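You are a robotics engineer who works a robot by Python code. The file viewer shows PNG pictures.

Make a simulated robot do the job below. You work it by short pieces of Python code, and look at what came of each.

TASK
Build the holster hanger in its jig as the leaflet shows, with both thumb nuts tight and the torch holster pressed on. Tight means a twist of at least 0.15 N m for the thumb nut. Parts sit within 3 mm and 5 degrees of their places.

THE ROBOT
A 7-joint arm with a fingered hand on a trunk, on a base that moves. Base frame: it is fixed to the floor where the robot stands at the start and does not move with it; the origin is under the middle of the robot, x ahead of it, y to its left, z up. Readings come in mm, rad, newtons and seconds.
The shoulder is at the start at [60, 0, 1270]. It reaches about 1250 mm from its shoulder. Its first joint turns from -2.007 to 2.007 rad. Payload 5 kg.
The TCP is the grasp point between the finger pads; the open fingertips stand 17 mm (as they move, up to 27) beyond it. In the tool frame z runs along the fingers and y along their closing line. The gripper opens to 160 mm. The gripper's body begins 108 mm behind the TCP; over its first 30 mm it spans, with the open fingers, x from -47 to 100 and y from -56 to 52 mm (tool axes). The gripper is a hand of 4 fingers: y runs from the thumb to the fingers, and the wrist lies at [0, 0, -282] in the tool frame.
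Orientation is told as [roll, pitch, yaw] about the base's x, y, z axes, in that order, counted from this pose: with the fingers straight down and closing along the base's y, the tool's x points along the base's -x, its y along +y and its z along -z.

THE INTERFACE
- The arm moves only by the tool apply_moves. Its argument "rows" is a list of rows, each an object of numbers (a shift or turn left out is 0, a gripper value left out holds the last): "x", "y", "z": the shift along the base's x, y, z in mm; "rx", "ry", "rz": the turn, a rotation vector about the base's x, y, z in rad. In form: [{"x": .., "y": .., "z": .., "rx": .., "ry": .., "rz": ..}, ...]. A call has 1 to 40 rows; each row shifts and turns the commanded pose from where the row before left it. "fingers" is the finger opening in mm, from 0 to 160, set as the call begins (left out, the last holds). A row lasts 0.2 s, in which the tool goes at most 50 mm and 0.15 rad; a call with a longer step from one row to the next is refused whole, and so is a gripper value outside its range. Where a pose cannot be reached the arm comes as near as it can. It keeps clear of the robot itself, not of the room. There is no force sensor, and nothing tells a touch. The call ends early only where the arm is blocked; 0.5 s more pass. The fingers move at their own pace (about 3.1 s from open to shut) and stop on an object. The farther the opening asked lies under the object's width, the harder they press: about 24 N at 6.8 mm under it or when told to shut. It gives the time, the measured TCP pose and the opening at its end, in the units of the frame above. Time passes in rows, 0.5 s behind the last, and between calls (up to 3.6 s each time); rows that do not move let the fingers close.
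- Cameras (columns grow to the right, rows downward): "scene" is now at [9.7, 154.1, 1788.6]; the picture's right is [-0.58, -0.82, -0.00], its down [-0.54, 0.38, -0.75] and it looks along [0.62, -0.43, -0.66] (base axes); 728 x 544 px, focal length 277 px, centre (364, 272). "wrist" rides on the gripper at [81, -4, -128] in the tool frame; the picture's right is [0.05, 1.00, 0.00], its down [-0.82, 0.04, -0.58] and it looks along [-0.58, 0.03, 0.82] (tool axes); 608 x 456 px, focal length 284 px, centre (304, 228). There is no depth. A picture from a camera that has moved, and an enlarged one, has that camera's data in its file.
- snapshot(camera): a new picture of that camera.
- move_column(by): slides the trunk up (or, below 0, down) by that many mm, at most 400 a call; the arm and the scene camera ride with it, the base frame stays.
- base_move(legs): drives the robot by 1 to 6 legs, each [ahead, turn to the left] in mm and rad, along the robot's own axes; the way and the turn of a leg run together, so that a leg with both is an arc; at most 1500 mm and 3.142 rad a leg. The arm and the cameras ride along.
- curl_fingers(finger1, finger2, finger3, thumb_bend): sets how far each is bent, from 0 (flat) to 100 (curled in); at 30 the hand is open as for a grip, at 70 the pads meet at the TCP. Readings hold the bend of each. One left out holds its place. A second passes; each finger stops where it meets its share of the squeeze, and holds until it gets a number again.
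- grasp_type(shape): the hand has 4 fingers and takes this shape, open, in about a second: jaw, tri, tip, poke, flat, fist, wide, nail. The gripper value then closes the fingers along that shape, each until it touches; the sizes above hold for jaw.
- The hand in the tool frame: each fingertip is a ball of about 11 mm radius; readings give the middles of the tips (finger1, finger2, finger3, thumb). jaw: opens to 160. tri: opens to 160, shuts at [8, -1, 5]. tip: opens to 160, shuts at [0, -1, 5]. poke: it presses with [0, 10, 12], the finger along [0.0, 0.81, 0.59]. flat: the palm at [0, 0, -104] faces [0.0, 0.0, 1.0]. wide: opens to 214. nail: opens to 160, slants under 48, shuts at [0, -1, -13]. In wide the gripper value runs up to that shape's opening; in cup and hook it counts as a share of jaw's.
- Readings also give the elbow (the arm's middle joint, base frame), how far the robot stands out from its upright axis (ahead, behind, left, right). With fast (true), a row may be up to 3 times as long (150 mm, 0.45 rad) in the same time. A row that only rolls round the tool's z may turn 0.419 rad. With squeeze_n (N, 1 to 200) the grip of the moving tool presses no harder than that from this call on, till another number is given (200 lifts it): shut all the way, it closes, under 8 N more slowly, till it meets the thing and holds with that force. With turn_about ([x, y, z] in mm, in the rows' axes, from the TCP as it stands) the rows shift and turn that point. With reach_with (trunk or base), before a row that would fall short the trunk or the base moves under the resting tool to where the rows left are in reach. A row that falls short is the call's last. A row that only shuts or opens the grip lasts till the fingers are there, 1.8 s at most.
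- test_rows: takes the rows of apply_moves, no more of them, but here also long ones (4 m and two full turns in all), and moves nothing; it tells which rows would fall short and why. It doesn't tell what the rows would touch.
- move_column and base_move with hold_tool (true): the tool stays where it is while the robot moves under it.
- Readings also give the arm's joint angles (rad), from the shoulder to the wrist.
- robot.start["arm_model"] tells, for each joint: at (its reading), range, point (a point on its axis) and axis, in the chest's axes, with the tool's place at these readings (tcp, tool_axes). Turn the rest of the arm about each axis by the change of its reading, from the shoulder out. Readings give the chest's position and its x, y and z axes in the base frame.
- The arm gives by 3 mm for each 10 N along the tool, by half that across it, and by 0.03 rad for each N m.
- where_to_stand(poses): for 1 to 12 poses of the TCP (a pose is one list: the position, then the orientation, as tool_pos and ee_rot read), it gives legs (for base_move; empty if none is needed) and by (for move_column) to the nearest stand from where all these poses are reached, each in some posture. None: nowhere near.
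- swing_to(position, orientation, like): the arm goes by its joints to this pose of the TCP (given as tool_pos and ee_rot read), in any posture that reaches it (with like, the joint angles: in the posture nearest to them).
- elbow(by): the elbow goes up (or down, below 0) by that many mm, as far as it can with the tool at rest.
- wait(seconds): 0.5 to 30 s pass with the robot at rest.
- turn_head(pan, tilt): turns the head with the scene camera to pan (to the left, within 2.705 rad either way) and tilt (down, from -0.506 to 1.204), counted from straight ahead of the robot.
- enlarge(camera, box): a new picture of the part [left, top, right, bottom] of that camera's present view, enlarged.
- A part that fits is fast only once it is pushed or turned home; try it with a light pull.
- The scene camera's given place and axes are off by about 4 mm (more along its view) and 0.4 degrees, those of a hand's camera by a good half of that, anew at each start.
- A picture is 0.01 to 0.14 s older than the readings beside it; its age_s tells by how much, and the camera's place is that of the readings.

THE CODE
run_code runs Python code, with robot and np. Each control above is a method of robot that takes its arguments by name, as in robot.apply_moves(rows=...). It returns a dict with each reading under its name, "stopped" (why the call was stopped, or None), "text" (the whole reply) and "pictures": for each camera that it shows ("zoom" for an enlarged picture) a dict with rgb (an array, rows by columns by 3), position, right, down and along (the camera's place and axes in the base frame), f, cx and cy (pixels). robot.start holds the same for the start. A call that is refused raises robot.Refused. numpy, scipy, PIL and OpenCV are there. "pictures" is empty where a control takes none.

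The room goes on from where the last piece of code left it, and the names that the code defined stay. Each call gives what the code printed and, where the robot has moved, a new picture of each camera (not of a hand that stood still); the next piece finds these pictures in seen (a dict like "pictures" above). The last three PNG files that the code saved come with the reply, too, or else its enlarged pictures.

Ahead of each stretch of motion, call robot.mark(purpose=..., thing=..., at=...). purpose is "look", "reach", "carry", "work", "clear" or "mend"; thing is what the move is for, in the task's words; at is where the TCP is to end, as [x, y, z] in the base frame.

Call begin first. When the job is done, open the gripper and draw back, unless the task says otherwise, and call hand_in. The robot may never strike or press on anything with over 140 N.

Request:
begin()

```text
The code runs in /workdir/runs/start0.
clock: 0.0
tool_pos: [459.7, -441.6, 1138.8]
ee_rot: [0.0, 0.0, 0.0]
grip_width: 160.1
shape: jaw
bend: [30.0, 30.0, 30.0, 30.0]
fingertips: [[30.3, 90.5, 6.7], [0.1, 90.1, 6.6], [-29.7, 90.1, 6.8], [0.2, -91.9, 3.4]]
joint angles: [1.114, 0.424, 0.342, 1.937, -0.192, 0.81, -2.236]
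elbow: [179.7, -211.5, 1708.2]
trunk travel left (down, up): [-625.0, 365.0]
robot x, y, heading: [1.4, 5.0, -0.002]
stands out: [530.0, 310.0, 350.0, 550.0]
chest position: [-0.2, 0.7, 1269.5]
chest axes: [[1.0, 0.0, 0.0], [0.0, 1.0, 0.0001], [0.0, -0.0001, 1.0]]
head pan, tilt: [-0.613, 0.719]
at 0 s; pictures: scene, wrist
```

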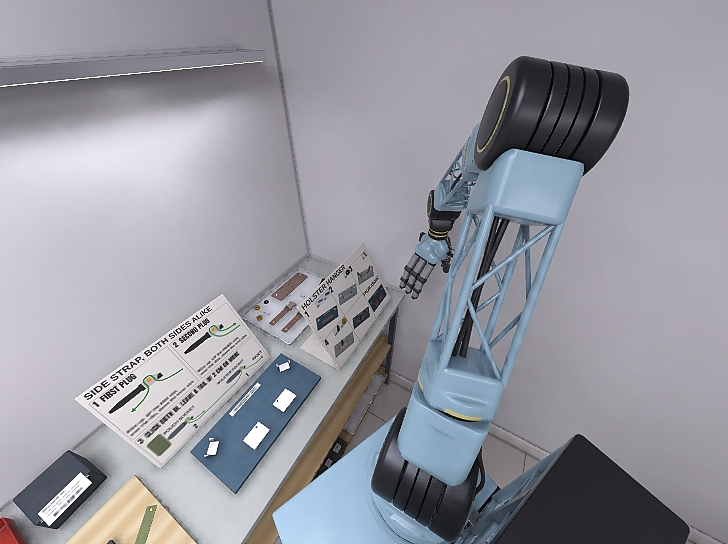

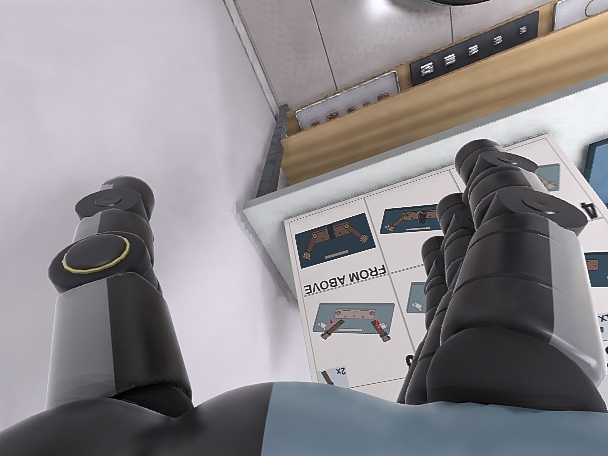

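```python
import json
print({k:(v if k not in('pictures','text') else None) for k,v in robot.start.items()})
from PIL import Image
def show(name, rgb, s=1):
    im=Image.fromarray(rgb)
    if s!=1: im=im.resize((int(im.width*s),int(im.height*s)),Image.LANCZOS)
    im.save(name)
a=robot.enlarge(camera='scene', box=[290,235,400,375])
print(a['pictures']['zoom']['rgb'].shape, a['text'])
b=robot.enlarge(camera='scene', box=[230,255,350,355])
c=robot.enlarge(camera='scene', box=[180,345,330,500])
```

```text
{'stopped': None, 'text': None, 'clock': 0.0, 'tool_pos': [459.7, -441.6, 1138.8], 'ee_rot': [0.0, 0.0, 0.0], 'grip_width': 160.1, 'shape': 'jaw', 'bend': [30.0, 30.0, 30.0, 30.0], 'fingertips': [[30.3, 90.5, 6.7], [0.1, 90.1, 6.6], [-29.7, 90.1, 6.8], [0.2, -91.9, 3.4]], 'joint angles': [1.114, 0.424, 0.342, 1.937, -0.192, 0.81, -2.236], 'elbow': [179.7, -211.5, 1708.2], 'trunk travel left (down, up)': [-625.0, 365.0], 'robot x, y, heading': [1.4, 5.0, -0.002], 'stands out': [530.0, 310.0, 350.0, 550.0], 'chest position': [-0.2, 0.7, 1269.5], 'chest axes': [[1.0, 0.0, 0.0], [0.0, 1.0, 0.0001], [0.0, -0.0001, 1.0]], 'head pan, tilt': [-0.613, 0.719], 'pictures': None, 'arm_model': {'at': [1.11282, 0.42499, 0.34261, 1.93819, -0.19251, 0.80983, -2.23594], 'range': [[-1.95477, 1.95477], [-0.31416, 2.70526], [-2.56563, 2.56563], [0.03491, 2.56563], [-2.86234, 2.86234], [-2.00713, 2.00713], [-3.00197, 3.00197]], 'point': [[59.9, 0.1, -99.9], [59.9, 0.1, 0.1], [87.2, -55.2, 136.5], [180.3, -211.2, 438.1], [282.3, -301.7, 367.2], [460.8, -441.8, 151.1], [460.8, -441.8, 81.1]], 'axis': [[0.0, -0.0001, -1.0], [0.897, 0.4421, 0.0], [0.1822, -0.3697, 0.9111], [0.7095, 0.691, 0.1385], [0.5699, -0.447, -0.6895], [0.6171, 0.7869, -0.0001], [0.0001, -0.0002, -1.0]], 'slides': [False, False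, False, False, False, False, False], 'tcp': [460.8, -441.8, -130.6], 'tool_axes': [[-1.0, -0.0001, -0.0001], [-0.0001, 1.0, -0.0002], [0.0001, -0.0002, -1.0]]}}
(544, 728, 3) 3.89 times; it has an f, cx and cy of its own
at 0 s; pictures: 002_zoom.png, 003_zoom.png, 004_zoom.png
```

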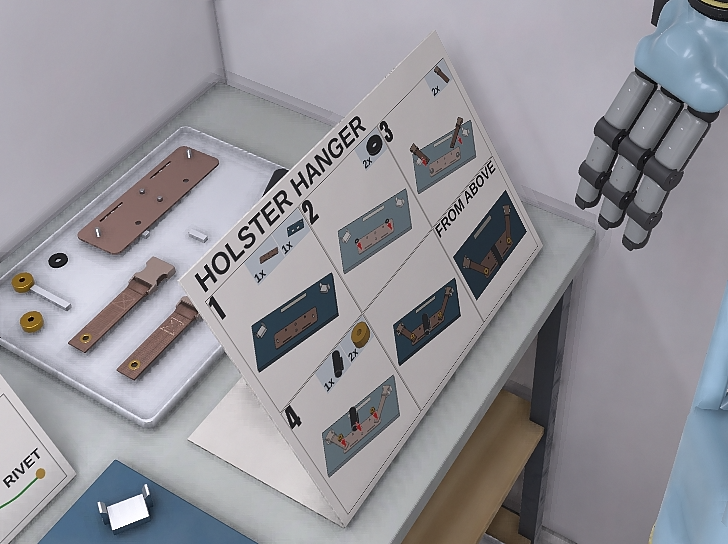

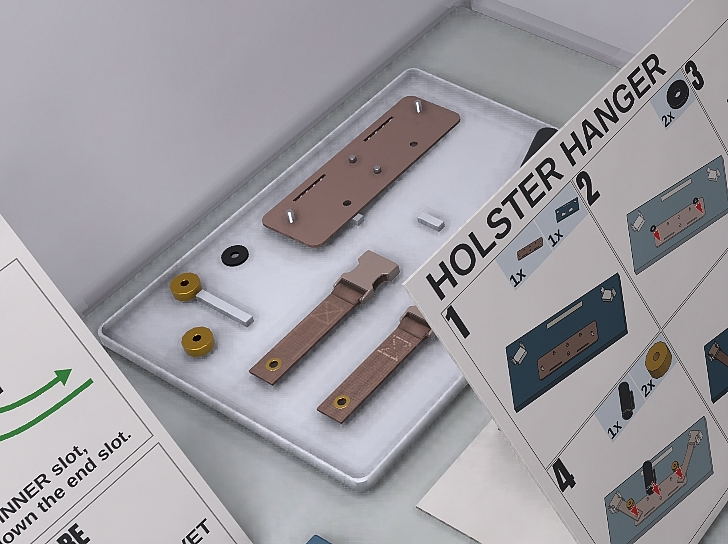

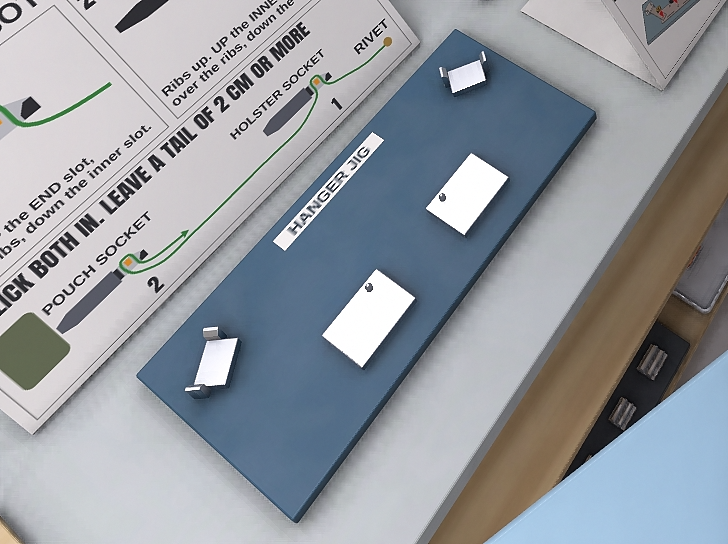

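```python
def zoom(cam, box, name=None):
    r=robot.enlarge(camera=cam, box=[int(x) for x in box])['pictures']['zoom']
    if name: Image.fromarray(r['rgb']).save(name)
    return r
z1=zoom('scene',[300,262,370,322]);
z2=zoom('scene',[335,255,400,320]);
z3=zoom('scene',[315,305,385,365]);
```

```text
at 0 s; pictures: 005_zoom.png, 006_zoom.png, 007_zoom.png
```

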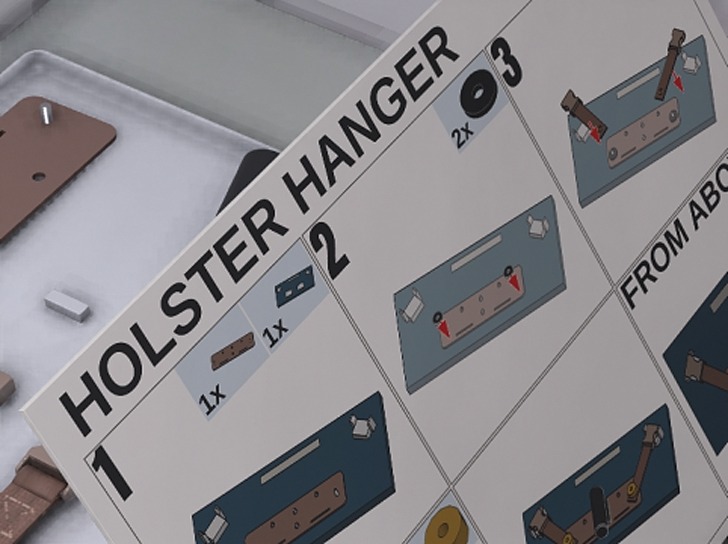

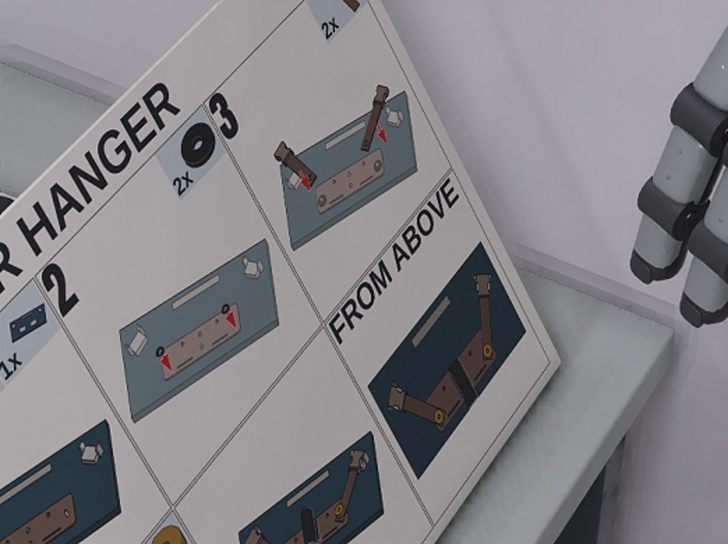

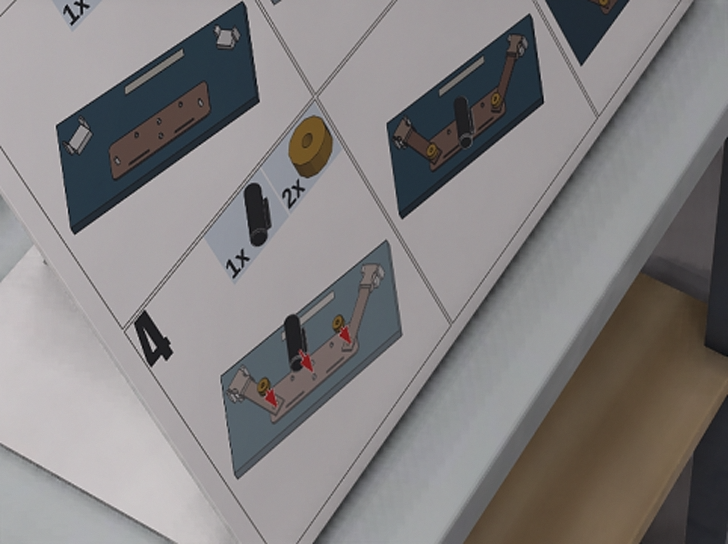

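```python
w1=zoom('wrist',[285,200,385,275]); w2=zoom('wrist',[305,285,405,360]); w3=zoom('wrist',[360,175,460,250])
for i,w in enumerate([w1,w2,w3]):
    Image.fromarray(w['rgb'][::-1,::-1]).resize((1216,912),Image.LANCZOS).save(f'w{i}.png')
```

```text
at 0 s; pictures: w0.png, w1.png, w2.png
```

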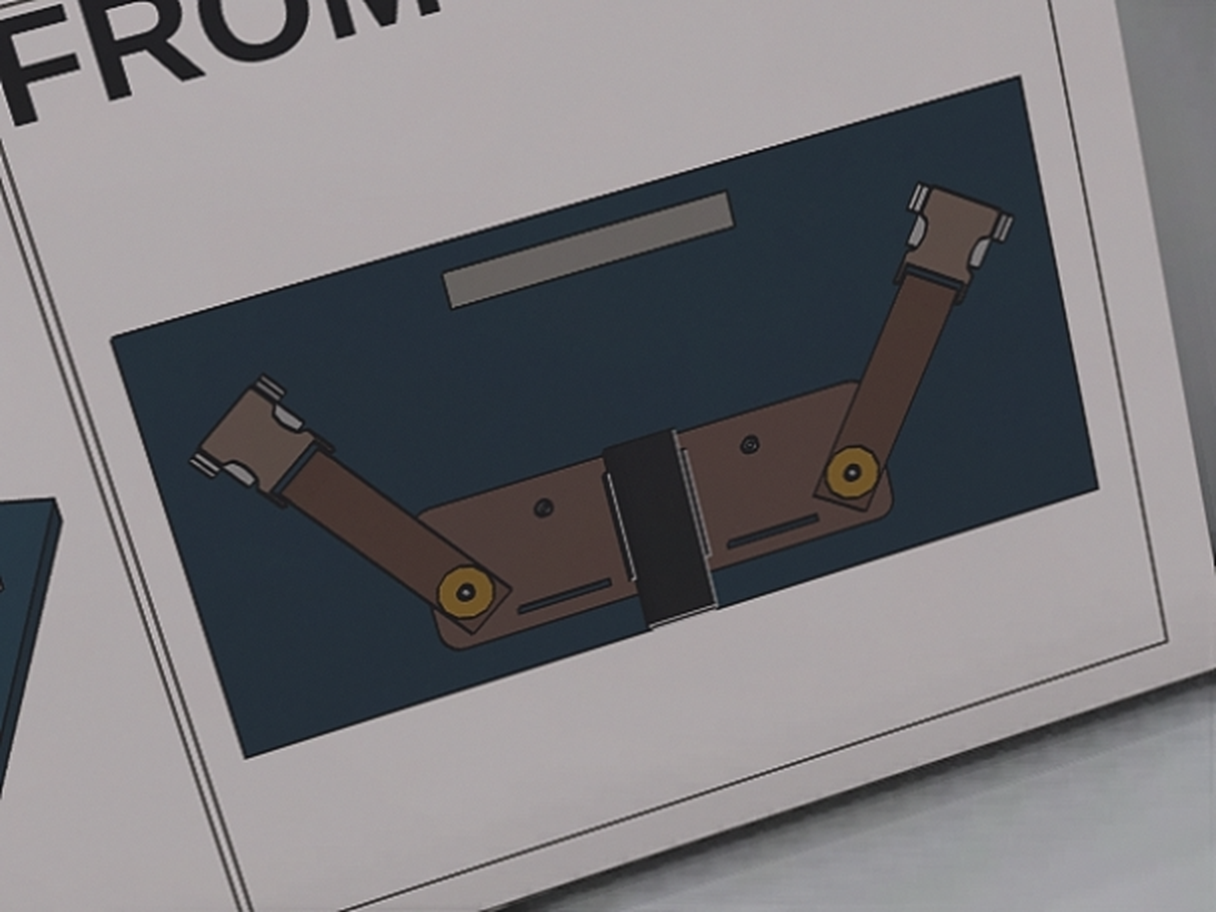

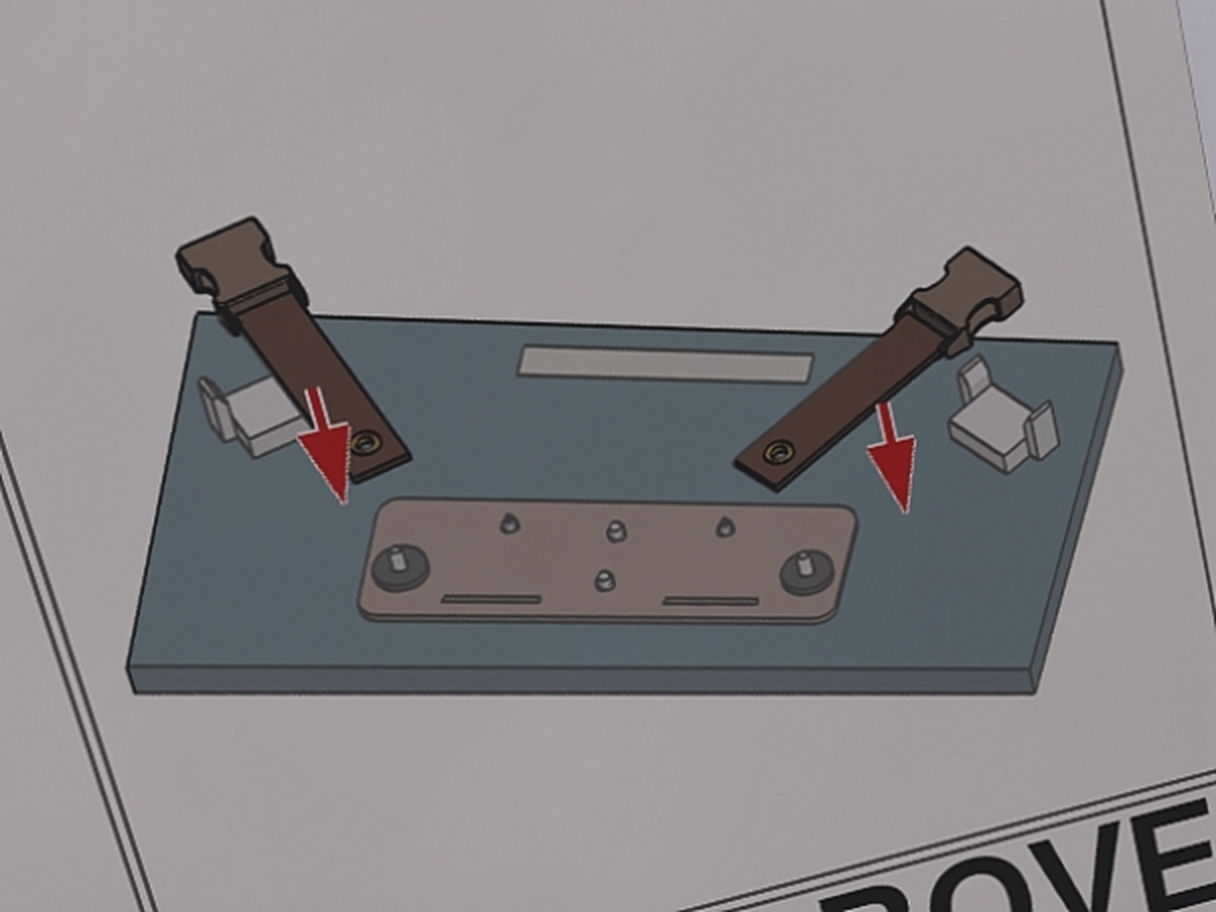

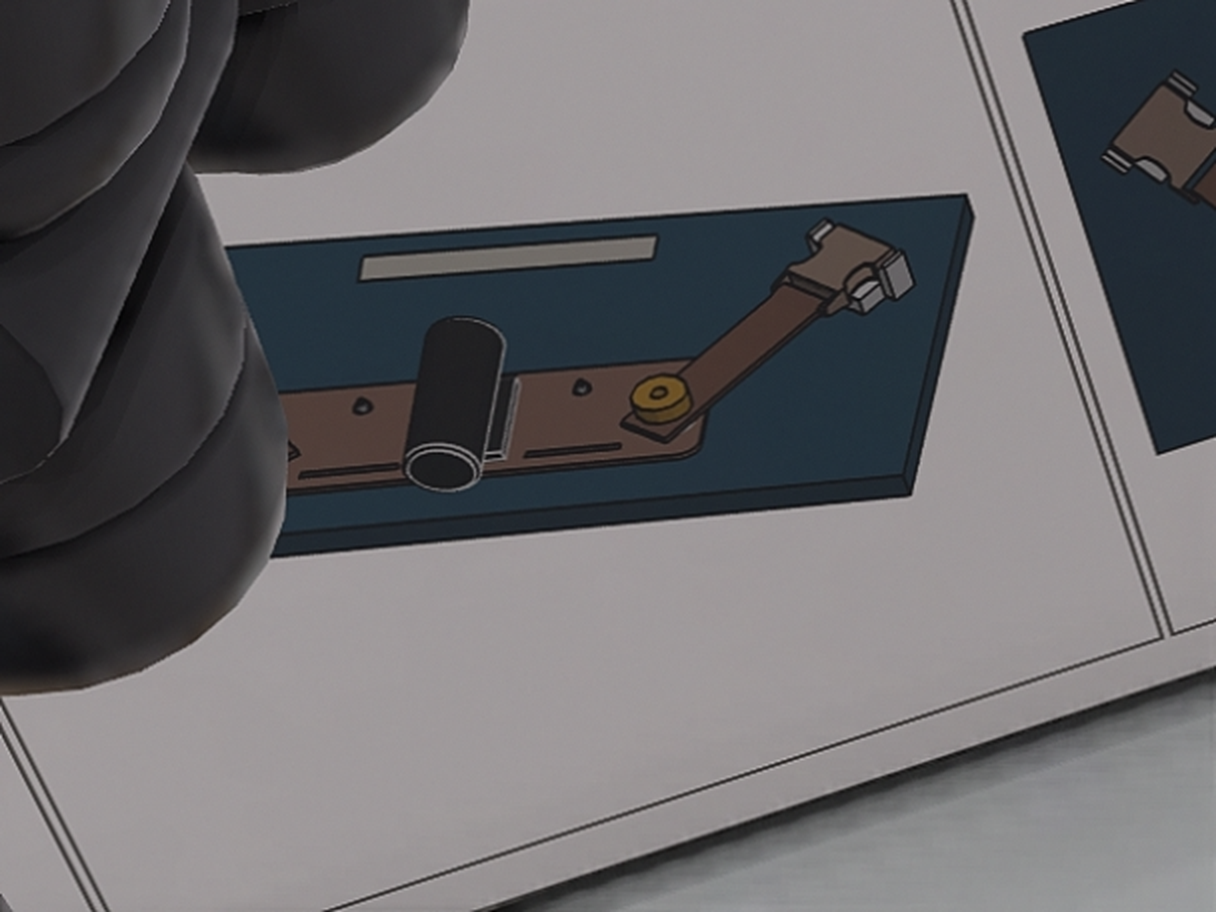

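```python
np.set_printoptions(precision=1,suppress=True)
def ray(p,u,v):
    d=np.array(p['along'])+np.array(p['right'])*(u-p['cx'])/p['f']+np.array(p['down'])*(v-p['cy'])/p['f']
    return np.array(p['position'],float), d/np.linalg.norm(d)
def onz(p,u,v,z):
    o,d=ray(p,u,v); return o+d*(z-o[2])/d[2]
def tri(*obs):
    A=np.zeros((3,3));b=np.zeros(3);R=[]
    for p,u,v in obs:
        o,d=ray(p,u,v);M=np.eye(3)-np.outer(d,d);A+=M;b+=M@o;R.append((o,M))
    x=np.linalg.solve(A,b)
    return x,[round(float(np.linalg.norm(M@(x-o))),2) for o,M in R]
def proj(p,X):
    d=np.array(X,float)-np.array(p['position'])
    z=d@np.array(p['along'])
    return np.array([p['cx']+p['f']*(d@np.array(p['right']))/z, p['cy']+p['f']*(d@np.array(p['down']))/z])
S0=robot.start['pictures']['scene'];W0=robot.start['pictures']['wrist']
print({k:v for k,v in S0.items() if k!='rgb'});print({k:v for k,v in W0.items() if k!='rgb'})
A=a['pictures']['zoom'];B=b['pictures']['zoom'];C=c['pictures']['zoom']
print('bench corner',tri((A,596,228),(W0,243,207)))
print('leaflet corner',tri((A,543,246),(W0,284,220)))
print('leaflet corner',tri((A,346,527),(W0,547,133)))
w4=zoom('wrist',[230,120,350,240]); w5=zoom('wrist',[500,110,608,220])
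```

```text
{'position': array([   9.7,  154.1, 1788.6]), 'right': array([-0.6, -0.8, -0. ]), 'down': array([-0.5,  0.4, -0.8]), 'along': array([ 0.6, -0.4, -0.7]), 'f': 276.7, 'cx': 364.0, 'cy': 272.0, 'age_s': 0.039}
{'position': array([ 379.7, -447. , 1267.3]), 'right': array([-0.1,  1. , -0. ]), 'down': array([0.8, 0. , 0.6]), 'along': array([ 0.6,  0. , -0.8]), 'f': 284.4, 'cx': 304.0, 'cy': 228.0, 'age_s': 0.049}
bench corner (array([ 655.4, -543. ,  830.3]), [5.3, 5.3])
leaflet corner (array([ 672.9, -469.2,  832.7]), [1.05, 1.05])
leaflet corner (array([491.5, -79.1, 839.7]), [1.45, 1.45])
at 0 s; pictures: 011_zoom.png, 012_zoom.png
```

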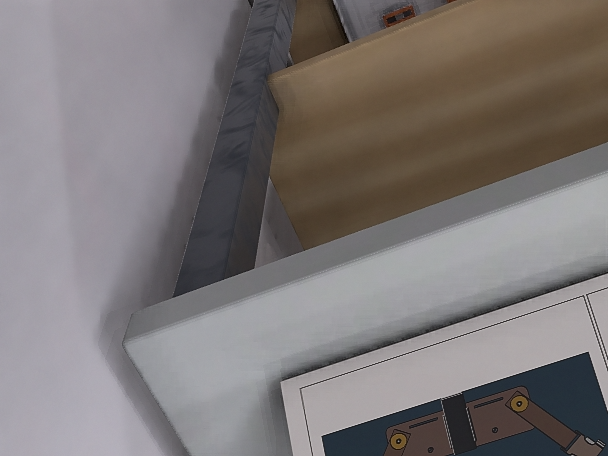

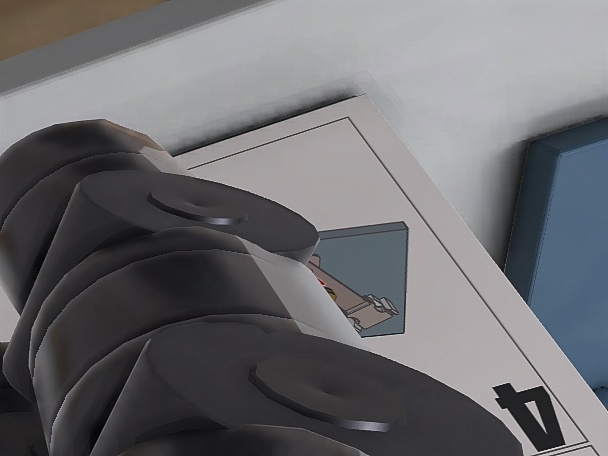

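```python
zb=833
for n,(p,u,v,z) in dict(jig_fr=(C,596,113,zb+12),jig_br=(C,456,30,zb+12),jig_bl=(C,137,376,zb+12),jig_fl=(C,297,516,zb+12),
  pin1=(C,442,198,zb+30),pin2=(C,369,288,zb+30),nestR=(C,465,77,zb+30),nestL=(C,217,362,zb+30),
  edge1=(C,440,540,zb),edge2=(C,720,120,zb),
  tray_a=(B,98,335,zb+10),tray_b=(B,412,66,zb+10),tray_c=(B,362,487,zb+10),
  plate_s1=(B,292,222,zb+15),plate_s2=(B,419,111,zb+15),washer=(B,234,255,zb+5),nut1=(B,185,283,zb+12),nut2=(B,197,338,zb+12),
  g1=(B,273,365,zb+5),g2=(B,342,402,zb+5),buck1=(B,372,270,zb+15),holster=(B,545,140,zb+30),
  lf_back=(A,188,440,zb),lf_fl=(A,346,527,zb),lf_fr=(A,543,246,zb), lf2_fr=(C,419,42,zb),lf2_fl=(C,33,433,zb),wallcorner=(A,222,83,zb)).items():
    print(n,onz(p,u,v,z))
print(tri((C,596,113),(w5,535,140)))
print(tri((A,346,527),(w5,367,95)))
print(tri((A,543,246),(w4,281,380)))
print(tri((A,596,228),(w4,125,343)))
```

```text
jig_fr [508.6  -7.3 845. ]
jig_br [683.2  72.5 845. ]
jig_bl [523.5 423.3 845. ]
jig_fl [349.7 339.9 845. ]
pin1 [507.5 155.2 863. ]
pin2 [469.6 237.9 863. ]
nestR [612.4  88.1 863. ]
nestL [486.3 361.4 863. ]
edge1 [275.6 256.3 833. ]
edge2 [ 434.3 -110.7  833. ]
tray_a [959.9 144.1 843. ]
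tray_b [1123. -207.  843.]
tray_c [704.1  28.8 843. ]
plate_s1 [984.9 -30.6 848. ]
plate_s2 [1053.4 -182.4  848. ]
washer [986.6  22.7 838. ]
nut1 [972.3  68.3 845. ]
nut2 [909.1  80.1 845. ]
g1 [854.1  39.6 838. ]
g2 [788.7   9.3 838. ]
buck1 [893.5 -64.2 848. ]
holster [ 935.6 -252.9  863. ]
lf_back [672.1   1.7 833. ]
lf_fl [496.6 -80.6 833. ]
lf_fr [ 674.  -469.4  833. ]
lf2_fr [701.  110.8 833. ]
lf2_fl [534.8 504.6 833. ]
wallcorner [1189.7 -295.2  833. ]
(array([504.7,  -7.8, 844.5]), [3.72, 3.72])
(array([490. , -78.2, 843.4]), [1.2, 1.2])
(array([ 673. , -469.3,  832.6]), [1.05, 1.05])
(array([ 659. , -543.8,  830.1]), [2.37, 2.37])
at 0 s; pictures: none, as the robot has not moved
```

```python
from scipy.spatial.transform import Rotation as Rot
from scipy.optimize import least_squares
AM=robot.start['arm_model']
q0=np.array(AM['at']);PT=np.array(AM['point']);AX=np.array(AM['axis']);RG=np.array(AM['range'])
R0=np.array([[-1,0,0],[0,1,0],[0,0,-1.]])
def Rtool(rpy): return Rot.from_euler('xyz',rpy).as_matrix()@R0
def fk(q,all=False):
    R=np.eye(3);t=np.zeros(3);pts=[]
    for i in range(7):
        pts.append(R@PT[i]+t)
        Ri=Rot.from_rotvec(AX[i]/np.linalg.norm(AX[i])*(q[i]-q0[i])).as_matrix()
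        ti=PT[i]-Ri@PT[i]
        t=R@ti+t;R=R@Ri
    p=R@np.array(AM['tcp'])+t
    Rt=R@np.array(AM['tool_axes']).T
    return (p,Rt,pts) if all else (p,Rt)
print(np.linalg.norm(PT[3]-PT[1]),np.linalg.norm(PT[5]-PT[3]))
ang=np.arctan2(0.397,0.918);print(ang)
for nm,P in dict(plate=[1019,-106,850,0,0,ang+np.pi/2],plate2=[1019,-106,850,0,0,ang-np.pi/2],plate_hi=[1019,-106,1100,0,0,ang-np.pi/2],jig=[485,190,870,0,0,ang+np.pi/2],jig2=[485,190,870,0,0,ang-np.pi/2],hol=[935,-253,860,0,0,ang],nut=[972,68,845,0,0,ang]).items():
    print(nm,robot.where_to_stand(poses=[P])['text'])
for nm,(u1,v1,u2,v2) in dict(top_r=(436,31,0,0)).items(): pass
z=zoom('scene',[235,262,325,330]); z=zoom('scene',[70,285,280,475]); z=zoom('scene',[260,380,520,544])
```

```text
500.98687607561135 462.84512528490563
0.40817390657268426
plate legs: [[0.0, -0.983], [270.4, 0.0], [0.0, 0.983]]
by: -100.0
plate2 legs: [[0.0, -0.983], [270.4, 0.0], [0.0, 0.983]]
by: -100.0
plate_hi legs: [[0.0, -0.983], [270.4, 0.0], [0.0, 0.983]]
by: 0.0
jig legs: []
by: 0.0
jig2 legs: []
by: 0.0
hol legs: [[0.0, -0.983], [270.4, 0.0], [0.0, 0.983]]
by: 0.0
nut legs: [[0.0, -0.983], [270.4, 0.0], [0.0, 0.983]]
by: -100.0
at 0 s; pictures: scene, wrist, 020_zoom.png, 021_zoom.png, 022_zoom.png
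```

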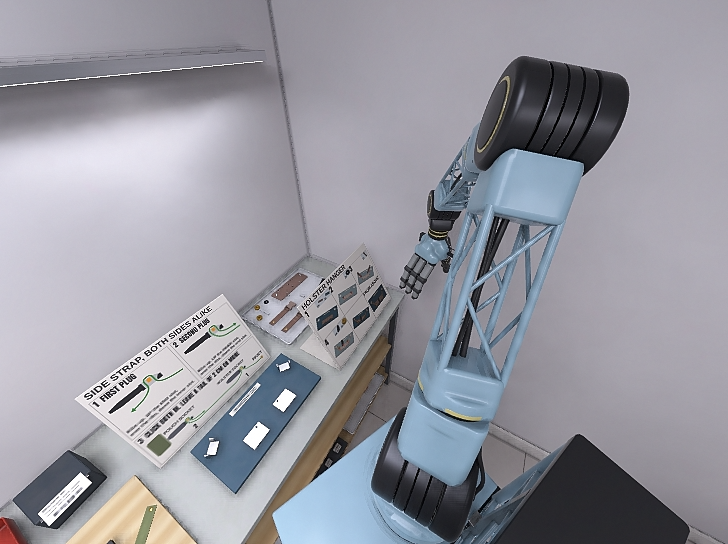

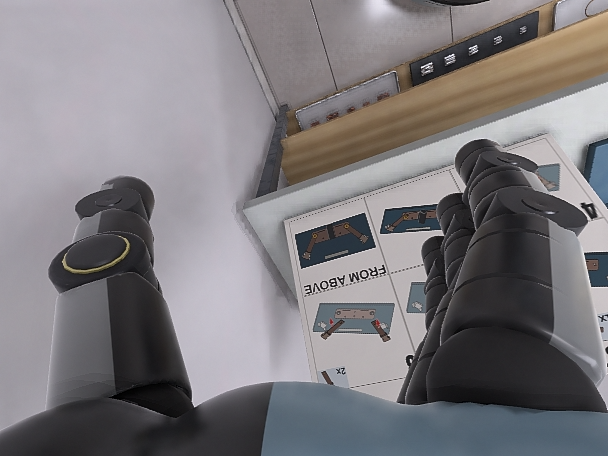

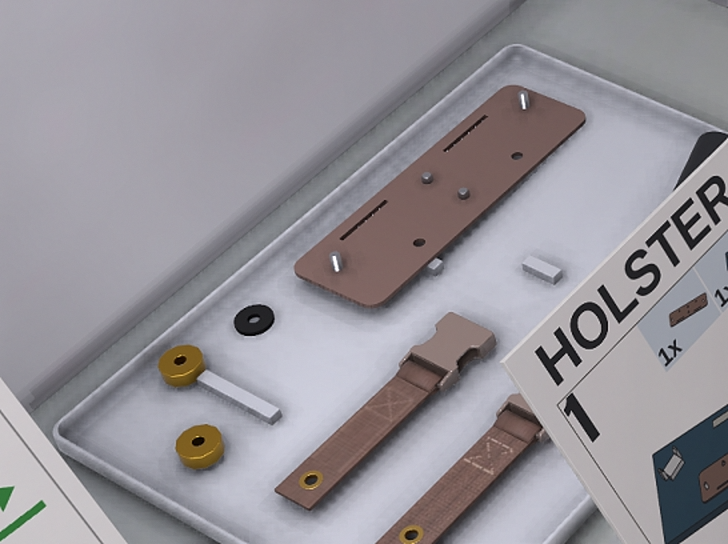

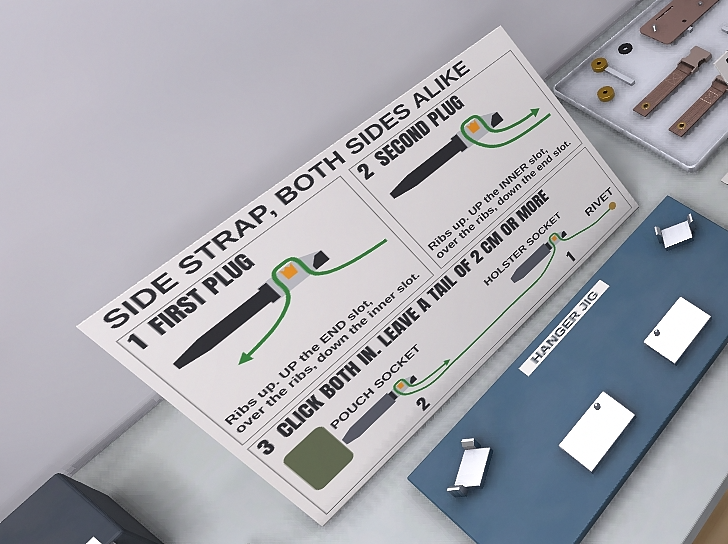

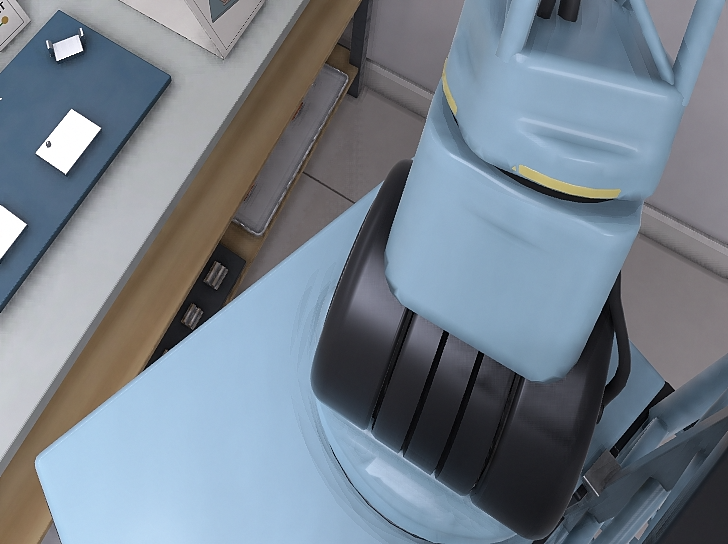

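```python
w=zoom('wrist',[330,0,570,120])
for z in (0,150,300): print([onz(W0,u,v,z) for u,v in((415,0),(450,5),(490,0))])
print('wall floor',onz(W0,270,112,0),onz(W0,228,0,0),onz(S0,390,380,0),onz(S0,540,455,0))
# leaflet top corners: assume above the line parallel to base edge
fl=np.array([494,-80,833.]);fr=np.array([673,-469,833.])
e=(fr-fl)/np.linalg.norm(fr-fl)
for (u,v),c in (((179,281),fl),((436,31),fr)):
    o,d=ray(A,u,v); t=((c-o)@e)/(d@e); print('top',o+t*d)
fl2=np.array([534.8,504.6,833.]);fr2=np.array([701,110.8,833.]);e2=(fr2-fl2)/np.linalg.norm(fr2-fl2)
for (u,v),c in (((75,399),fl2),((222,293),fr2)):
    o,d=ray(S0,u,v); t=((c-o)@e2)/(d@e2); print('top2',o+t*d)
Ps=[[1019,-106,850,0,0,ang+np.pi/2],[1019,-106,1100,0,0,ang-np.pi/2],[485,190,870,0,0,ang+np.pi/2],[486,361,870,0,0,ang],[935,-253,860,0,0,ang],[972,68,845,0,0,ang]]
print(robot.where_to_stand(poses=Ps)['text'])
```

```text
[array([285.1, -67.4,   0. ]), array([292.2,  59. ,   0. ]), array([271.4, 193.1,   0. ])]
[array([ 296.3, -112.3,  150. ]), array([302.5,  -0.9, 150. ]), array([284.2, 117.3, 150. ])]
[array([ 307.5, -157.3,  300. ]), array([312.9, -60.8, 300. ]), array([297. ,  41.5, 300. ])]
wall floor [ 683.5 -577.6    0. ] [ 319.3 -717.7    0. ] [ 668.4 -524.7    0. ] [-156.  -931.9   -0. ]
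top [ 632.5  -16.3 1102.1]
top [ 809.8 -406.  1098.7]
top2 [ 677.5  564.8 1096.4]
top2 [ 839.7  169.3 1105.2]
legs: [[0.0, -0.983], [270.4, 0.0], [0.0, 0.983]]
by: 0.0
at 0 s; pictures: scene, wrist, 024_zoom.png
```

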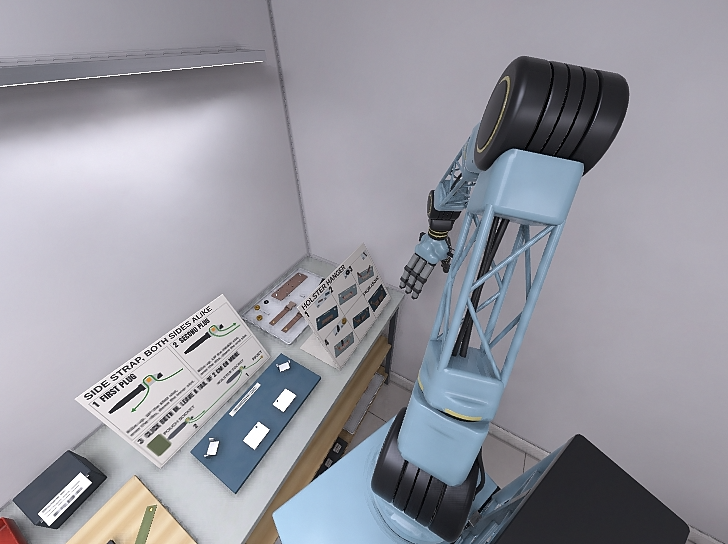

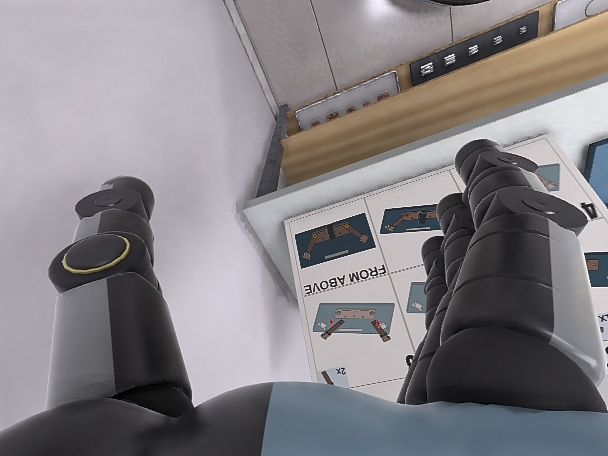

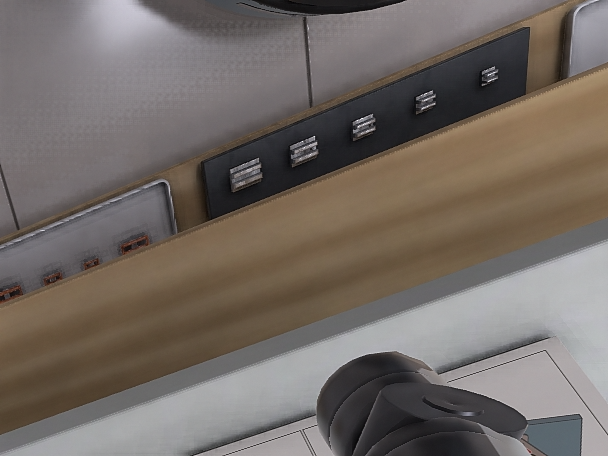

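```python
robot.mark(purpose='look',thing='bench, jig and room beside the base',at=[460,-442,1139])
r=robot.turn_head(pan=0.0,tilt=1.2)
print(r['text'])
```

```text
clock: 1.4
tool_pos: [459.7, -441.6, 1138.8]
ee_rot: [0.0, 0.0, 0.0]
grip_width: 160.1
shape: jaw
bend: [30.0, 30.0, 30.0, 30.0]
fingertips: [[30.3, 90.5, 6.7], [0.1, 90.1, 6.6], [-29.7, 90.1, 6.8], [0.2, -91.9, 3.4]]
joint angles: [1.114, 0.424, 0.342, 1.937, -0.192, 0.81, -2.236]
elbow: [179.7, -211.5, 1708.2]
trunk travel left (down, up): [-625.0, 365.0]
robot x, y, heading: [1.4, 5.0, -0.002]
stands out: [530.0, 310.0, 350.0, 550.0]
chest position: [-0.2, 0.8, 1269.5]
chest axes: [[1.0, 0.0, -0.0001], [0.0, 1.0, 0.0001], [0.0001, -0.0001, 1.0]]
head pan, tilt: [-0.002, 1.201]
at 1 s; pictures: scene, wrist
```

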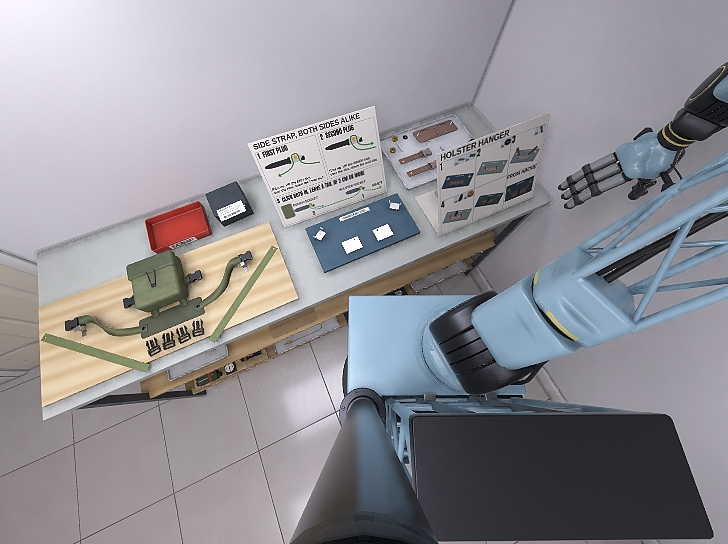

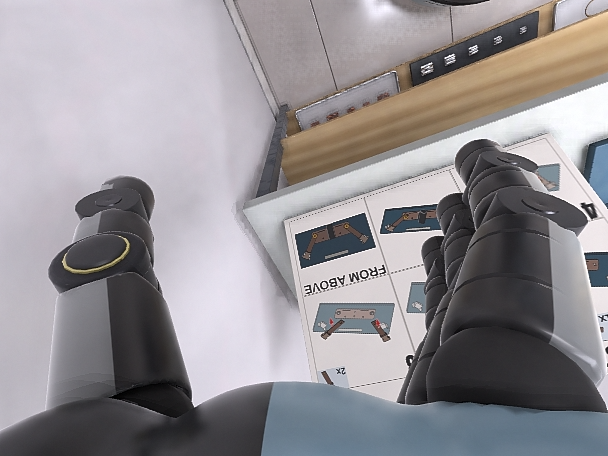

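```python
S1=seen['scene'];print({k:v for k,v in S1.items() if k!='rgb'})
J1=zoom('scene',[302,188,423,279]); T1=zoom('scene',[372,105,493,196]); L1=zoom('scene',[430,110,560,240])
print(onz(S1,343,378,0),onz(S1,343,378,200),onz(S1,43,419,833),onz(S1,550,200,833))
```

```text
{'position': array([  -3.6,  203. , 1753.9]), 'right': array([-0., -1., -0.]), 'down': array([-0.9,  0. , -0.4]), 'along': array([ 0.4, -0. , -0.9]), 'f': 276.7, 'cx': 364.0, 'cy': 272.0, 'age_s': 0.053}
[  3.9 327.5   0. ] [  3.  313.3 200. ] [-111.5 1153.5  833. ] [ 658.9 -536.5  833. ]
at 1 s; pictures: 029_zoom.png, 030_zoom.png, 031_zoom.png
```

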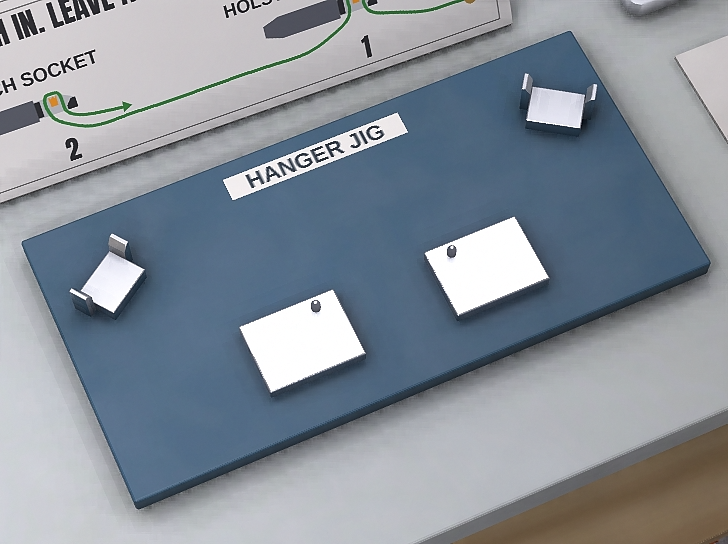

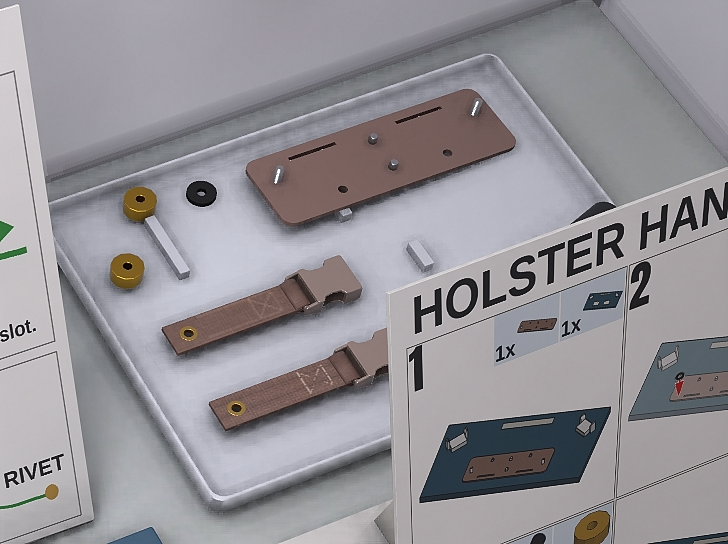

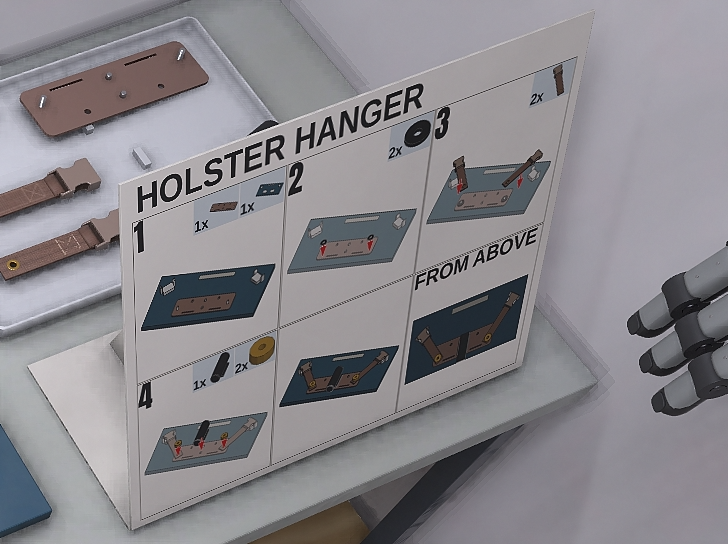

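```python
ang=0.428
EX=np.array([np.cos(ang),np.sin(ang),0]);EY=np.array([-np.sin(ang),np.cos(ang),0]);EZ=np.array([0,0,1.])
RB=np.array([EX,EY,EZ]).T
def toB(p): return RB.T@np.array(p,float)
def frB(p): return RB@np.array(p,float)
robot.mark(purpose='reach',thing='hanger plate in the tray (stand that reaches tray and jig)',at=[460,-442,1139])
r=robot.base_move(legs=[[0,-1.08],[250,0],[0,1.43]],hold_tool=True)
print(r['text'])
```

```text
clock: 27.7
tool_pos: [465.0, -435.8, 1140.1]
ee_rot: [-0.003, -0.003, 0.017]
grip_width: 160.1
shape: jaw
bend: [30.0, 30.0, 30.0, 30.0]
fingertips: [[30.2, 90.0, 5.5], [-0.3, 89.9, 5.7], [-30.4, 89.7, 5.6], [0.2, -91.9, 3.4]]
joint angles: [1.056, 0.044, -0.003, 2.464, 0.0, 0.63, -2.276]
elbow: [225.9, -240.1, 1765.1]
trunk travel left (down, up): [-625.0, 365.0]
robot x, y, heading: [120.5, -219.0, 0.368]
stands out: [317.0, 310.0, 350.0, 431.0]
chest position: [121.1, -221.6, 1270.0]
chest axes: [[0.9323, 0.3616, 0.0001], [-0.3616, 0.9323, 0.0], [-0.0001, 0.0, 1.0]]
head pan, tilt: [-0.002, 1.201]
at 28 s; pictures: scene, wrist
```

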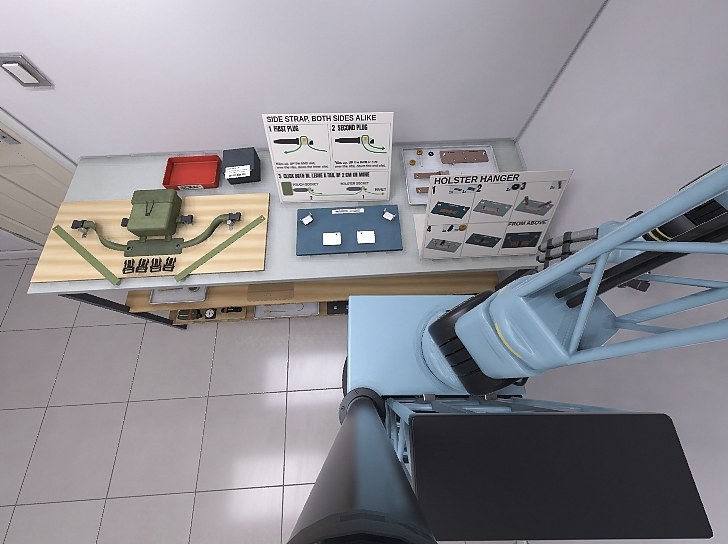

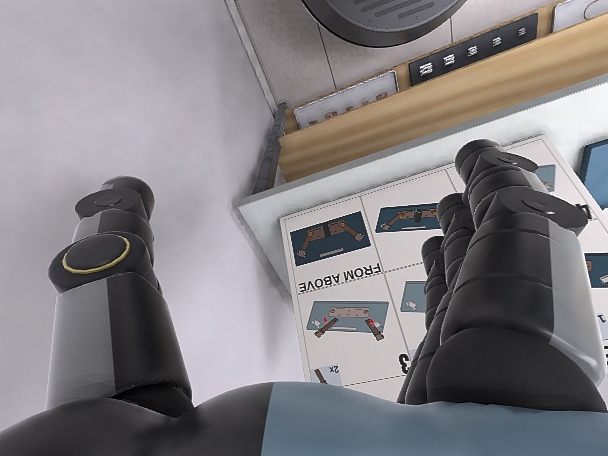

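```python
S2=seen['scene'];print({k:v for k,v in S2.items() if k!='rgb'})
J2=zoom('scene',[289,185,410,276]); T2=zoom('scene',[392,125,513,216])
```

```text
{'position': array([  43. ,  -33. , 1753.9]), 'right': array([ 0.4, -0.9,  0. ]), 'down': array([-0.9, -0.3, -0.4]), 'along': array([ 0.3,  0.1, -0.9]), 'f': 276.7, 'cx': 364.0, 'cy': 272.0, 'age_s': 0.04}
at 28 s; pictures: 034_zoom.png, 035_zoom.png
```

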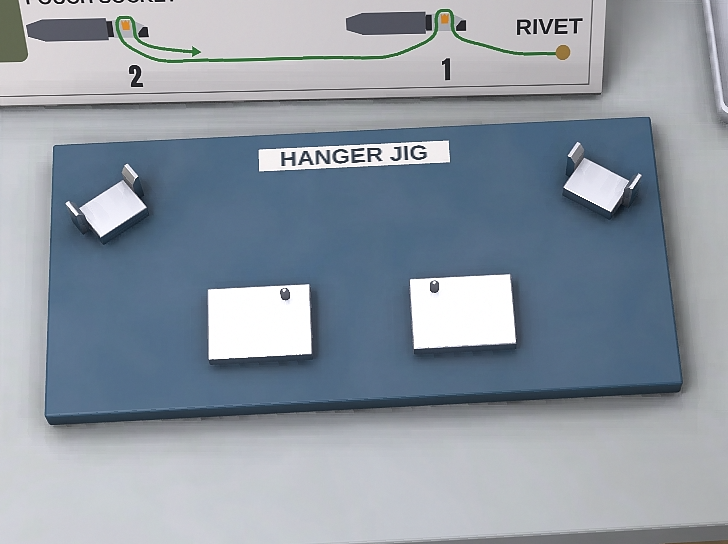

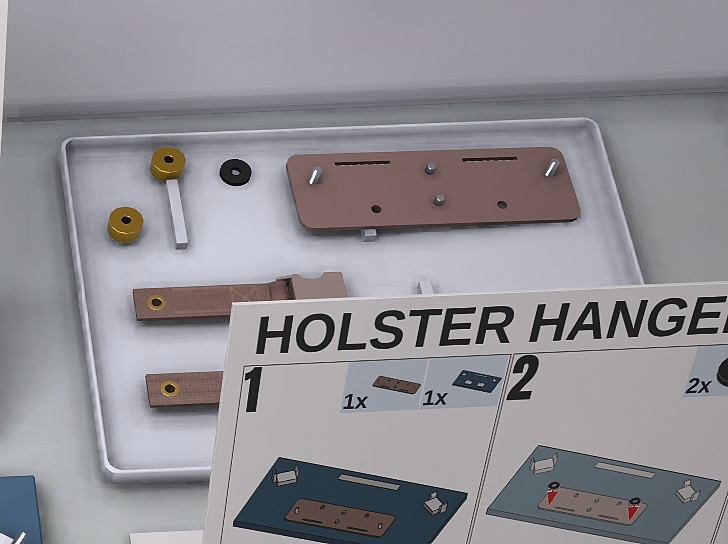

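```python
def T(name,*obs):
    x,res=tri(*obs); print(name,toB(x),res); return x
T('jig bl',(J1,22,242),(J2,54,145),(C,137,376));T('jig br',(J1,570,31),(J2,650,117),(C,456,30))
T('jig fl',(J1,137,501),(J2,45,416),(C,297,516));T('jig fr',(J1,709,263),(J2,681,382),(C,596,113))
T('padL bl',(J1,240,326),(J2,208,289));T('padL br',(J1,333,290),(J2,310,285));T('padL fl',(J1,271,392),(J2,209,359));T('padL fr',(J1,365,353),(J2,311,354))
T('padR bl',(J1,425,253),(J2,410,279));T('padR br',(J1,515,217),(J2,511,275));T('padR fl',(J1,458,315),(J2,414,348));T('padR fr',(J1,549,277),(J2,516,344))
T('pinL',(J1,316,306),(J2,285,294),(C,369,288));T('pinR',(J1,452,251),(J2,434,287),(C,442,198))
T('holeL',(T1,343,189),(T2,376,209),(B,347,203));T('holeR',(T1,448,153),(T2,502,205),(B,414,144))
T('snap1',(T1,373,137),(T2,431,167),(B,353,158));T('snap2',(T1,394,162),(T2,439,198),(B,378,168))
T('nut1',(T1,140,199),(T2,168,159),(B,185,283));T('nut2',(T1,127,265),(T2,125,219),(B,197,338));T('washer',(T1,201,192),(T2,235,171),(B,234,255))
T('g1',(T1,188,333),(T2,156,302),(B,273,365));T('g2',(T1,236,408),(T2,170,388),(B,342,402))
T('studL top',(T1,279,170),(T2,317,171),(B,290,211));T('studR top',(T1,478,102),(T2,555,162),(B,417,101))
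```

```text
jig bl [641.1 167.2 862.3] [0.49, 0.73, 0.24]
jig br [ 644.2 -213.4  855.9] [0.45, 1.01, 0.64]
jig fl [448.5 165.1 870.4] [1.45, 1.38, 1.75]
jig fr [ 453.8 -212.3  858. ] [0.45, 0.93, 0.65]
padL bl [526.6  69.2 871.7] [1.0, 1.0]
padL br [528.2   7.8 866.8] [0.84, 0.84]
padL fl [480.2  69.2 869.4] [0.86, 0.86]
padL fr [480.2   8.4 869.3] [1.06, 1.06]
padR bl [527.2 -53.1 869.1] [0.61, 0.61]
padR br [ 527.9 -114.9  866.7] [0.84, 0.84]
padR fl [480.8 -53.2 868.3] [0.79, 0.79]
padR fr [ 480.7 -114.5  867.8] [1.36, 1.36]
pinL [520.6  22.6 871.9] [0.46, 1.32, 0.98]
pinR [520.5 -67.5 871.7] [0.65, 1.66, 1.26]
holeL [ 849.8 -472.9  854.7] [0.6, 1.85, 2.1]
holeR [ 852.7 -563.6  849.7] [0.66, 1.91, 2.29]
snap1 [ 884.6 -518.1  854.5] [0.2, 1.69, 1.76]
snap2 [ 852.6 -516.   859.3] [0.1, 1.87, 1.78]
nut1 [ 898.  -333.5  859.2] [0.3, 1.55, 1.72]
nut2 [ 845.4 -296.4  860.9] [0.29, 1.57, 1.36]
washer [ 895.8 -382.9  847.8] [0.59, 1.85, 1.95]
g1 [ 778.4 -310.   855.4] [0.55, 1.52, 1.52]
g2 [ 708.  -310.2  855.1] [0.25, 1.35, 1.4]
studL top [ 876.7 -433.7  864.4] [0.55, 2.0, 2.52]
studR top [ 882.8 -605.1  855.8] [1.27, 1.85, 2.99]
at 28 s; pictures: none, as the robot has not moved
```

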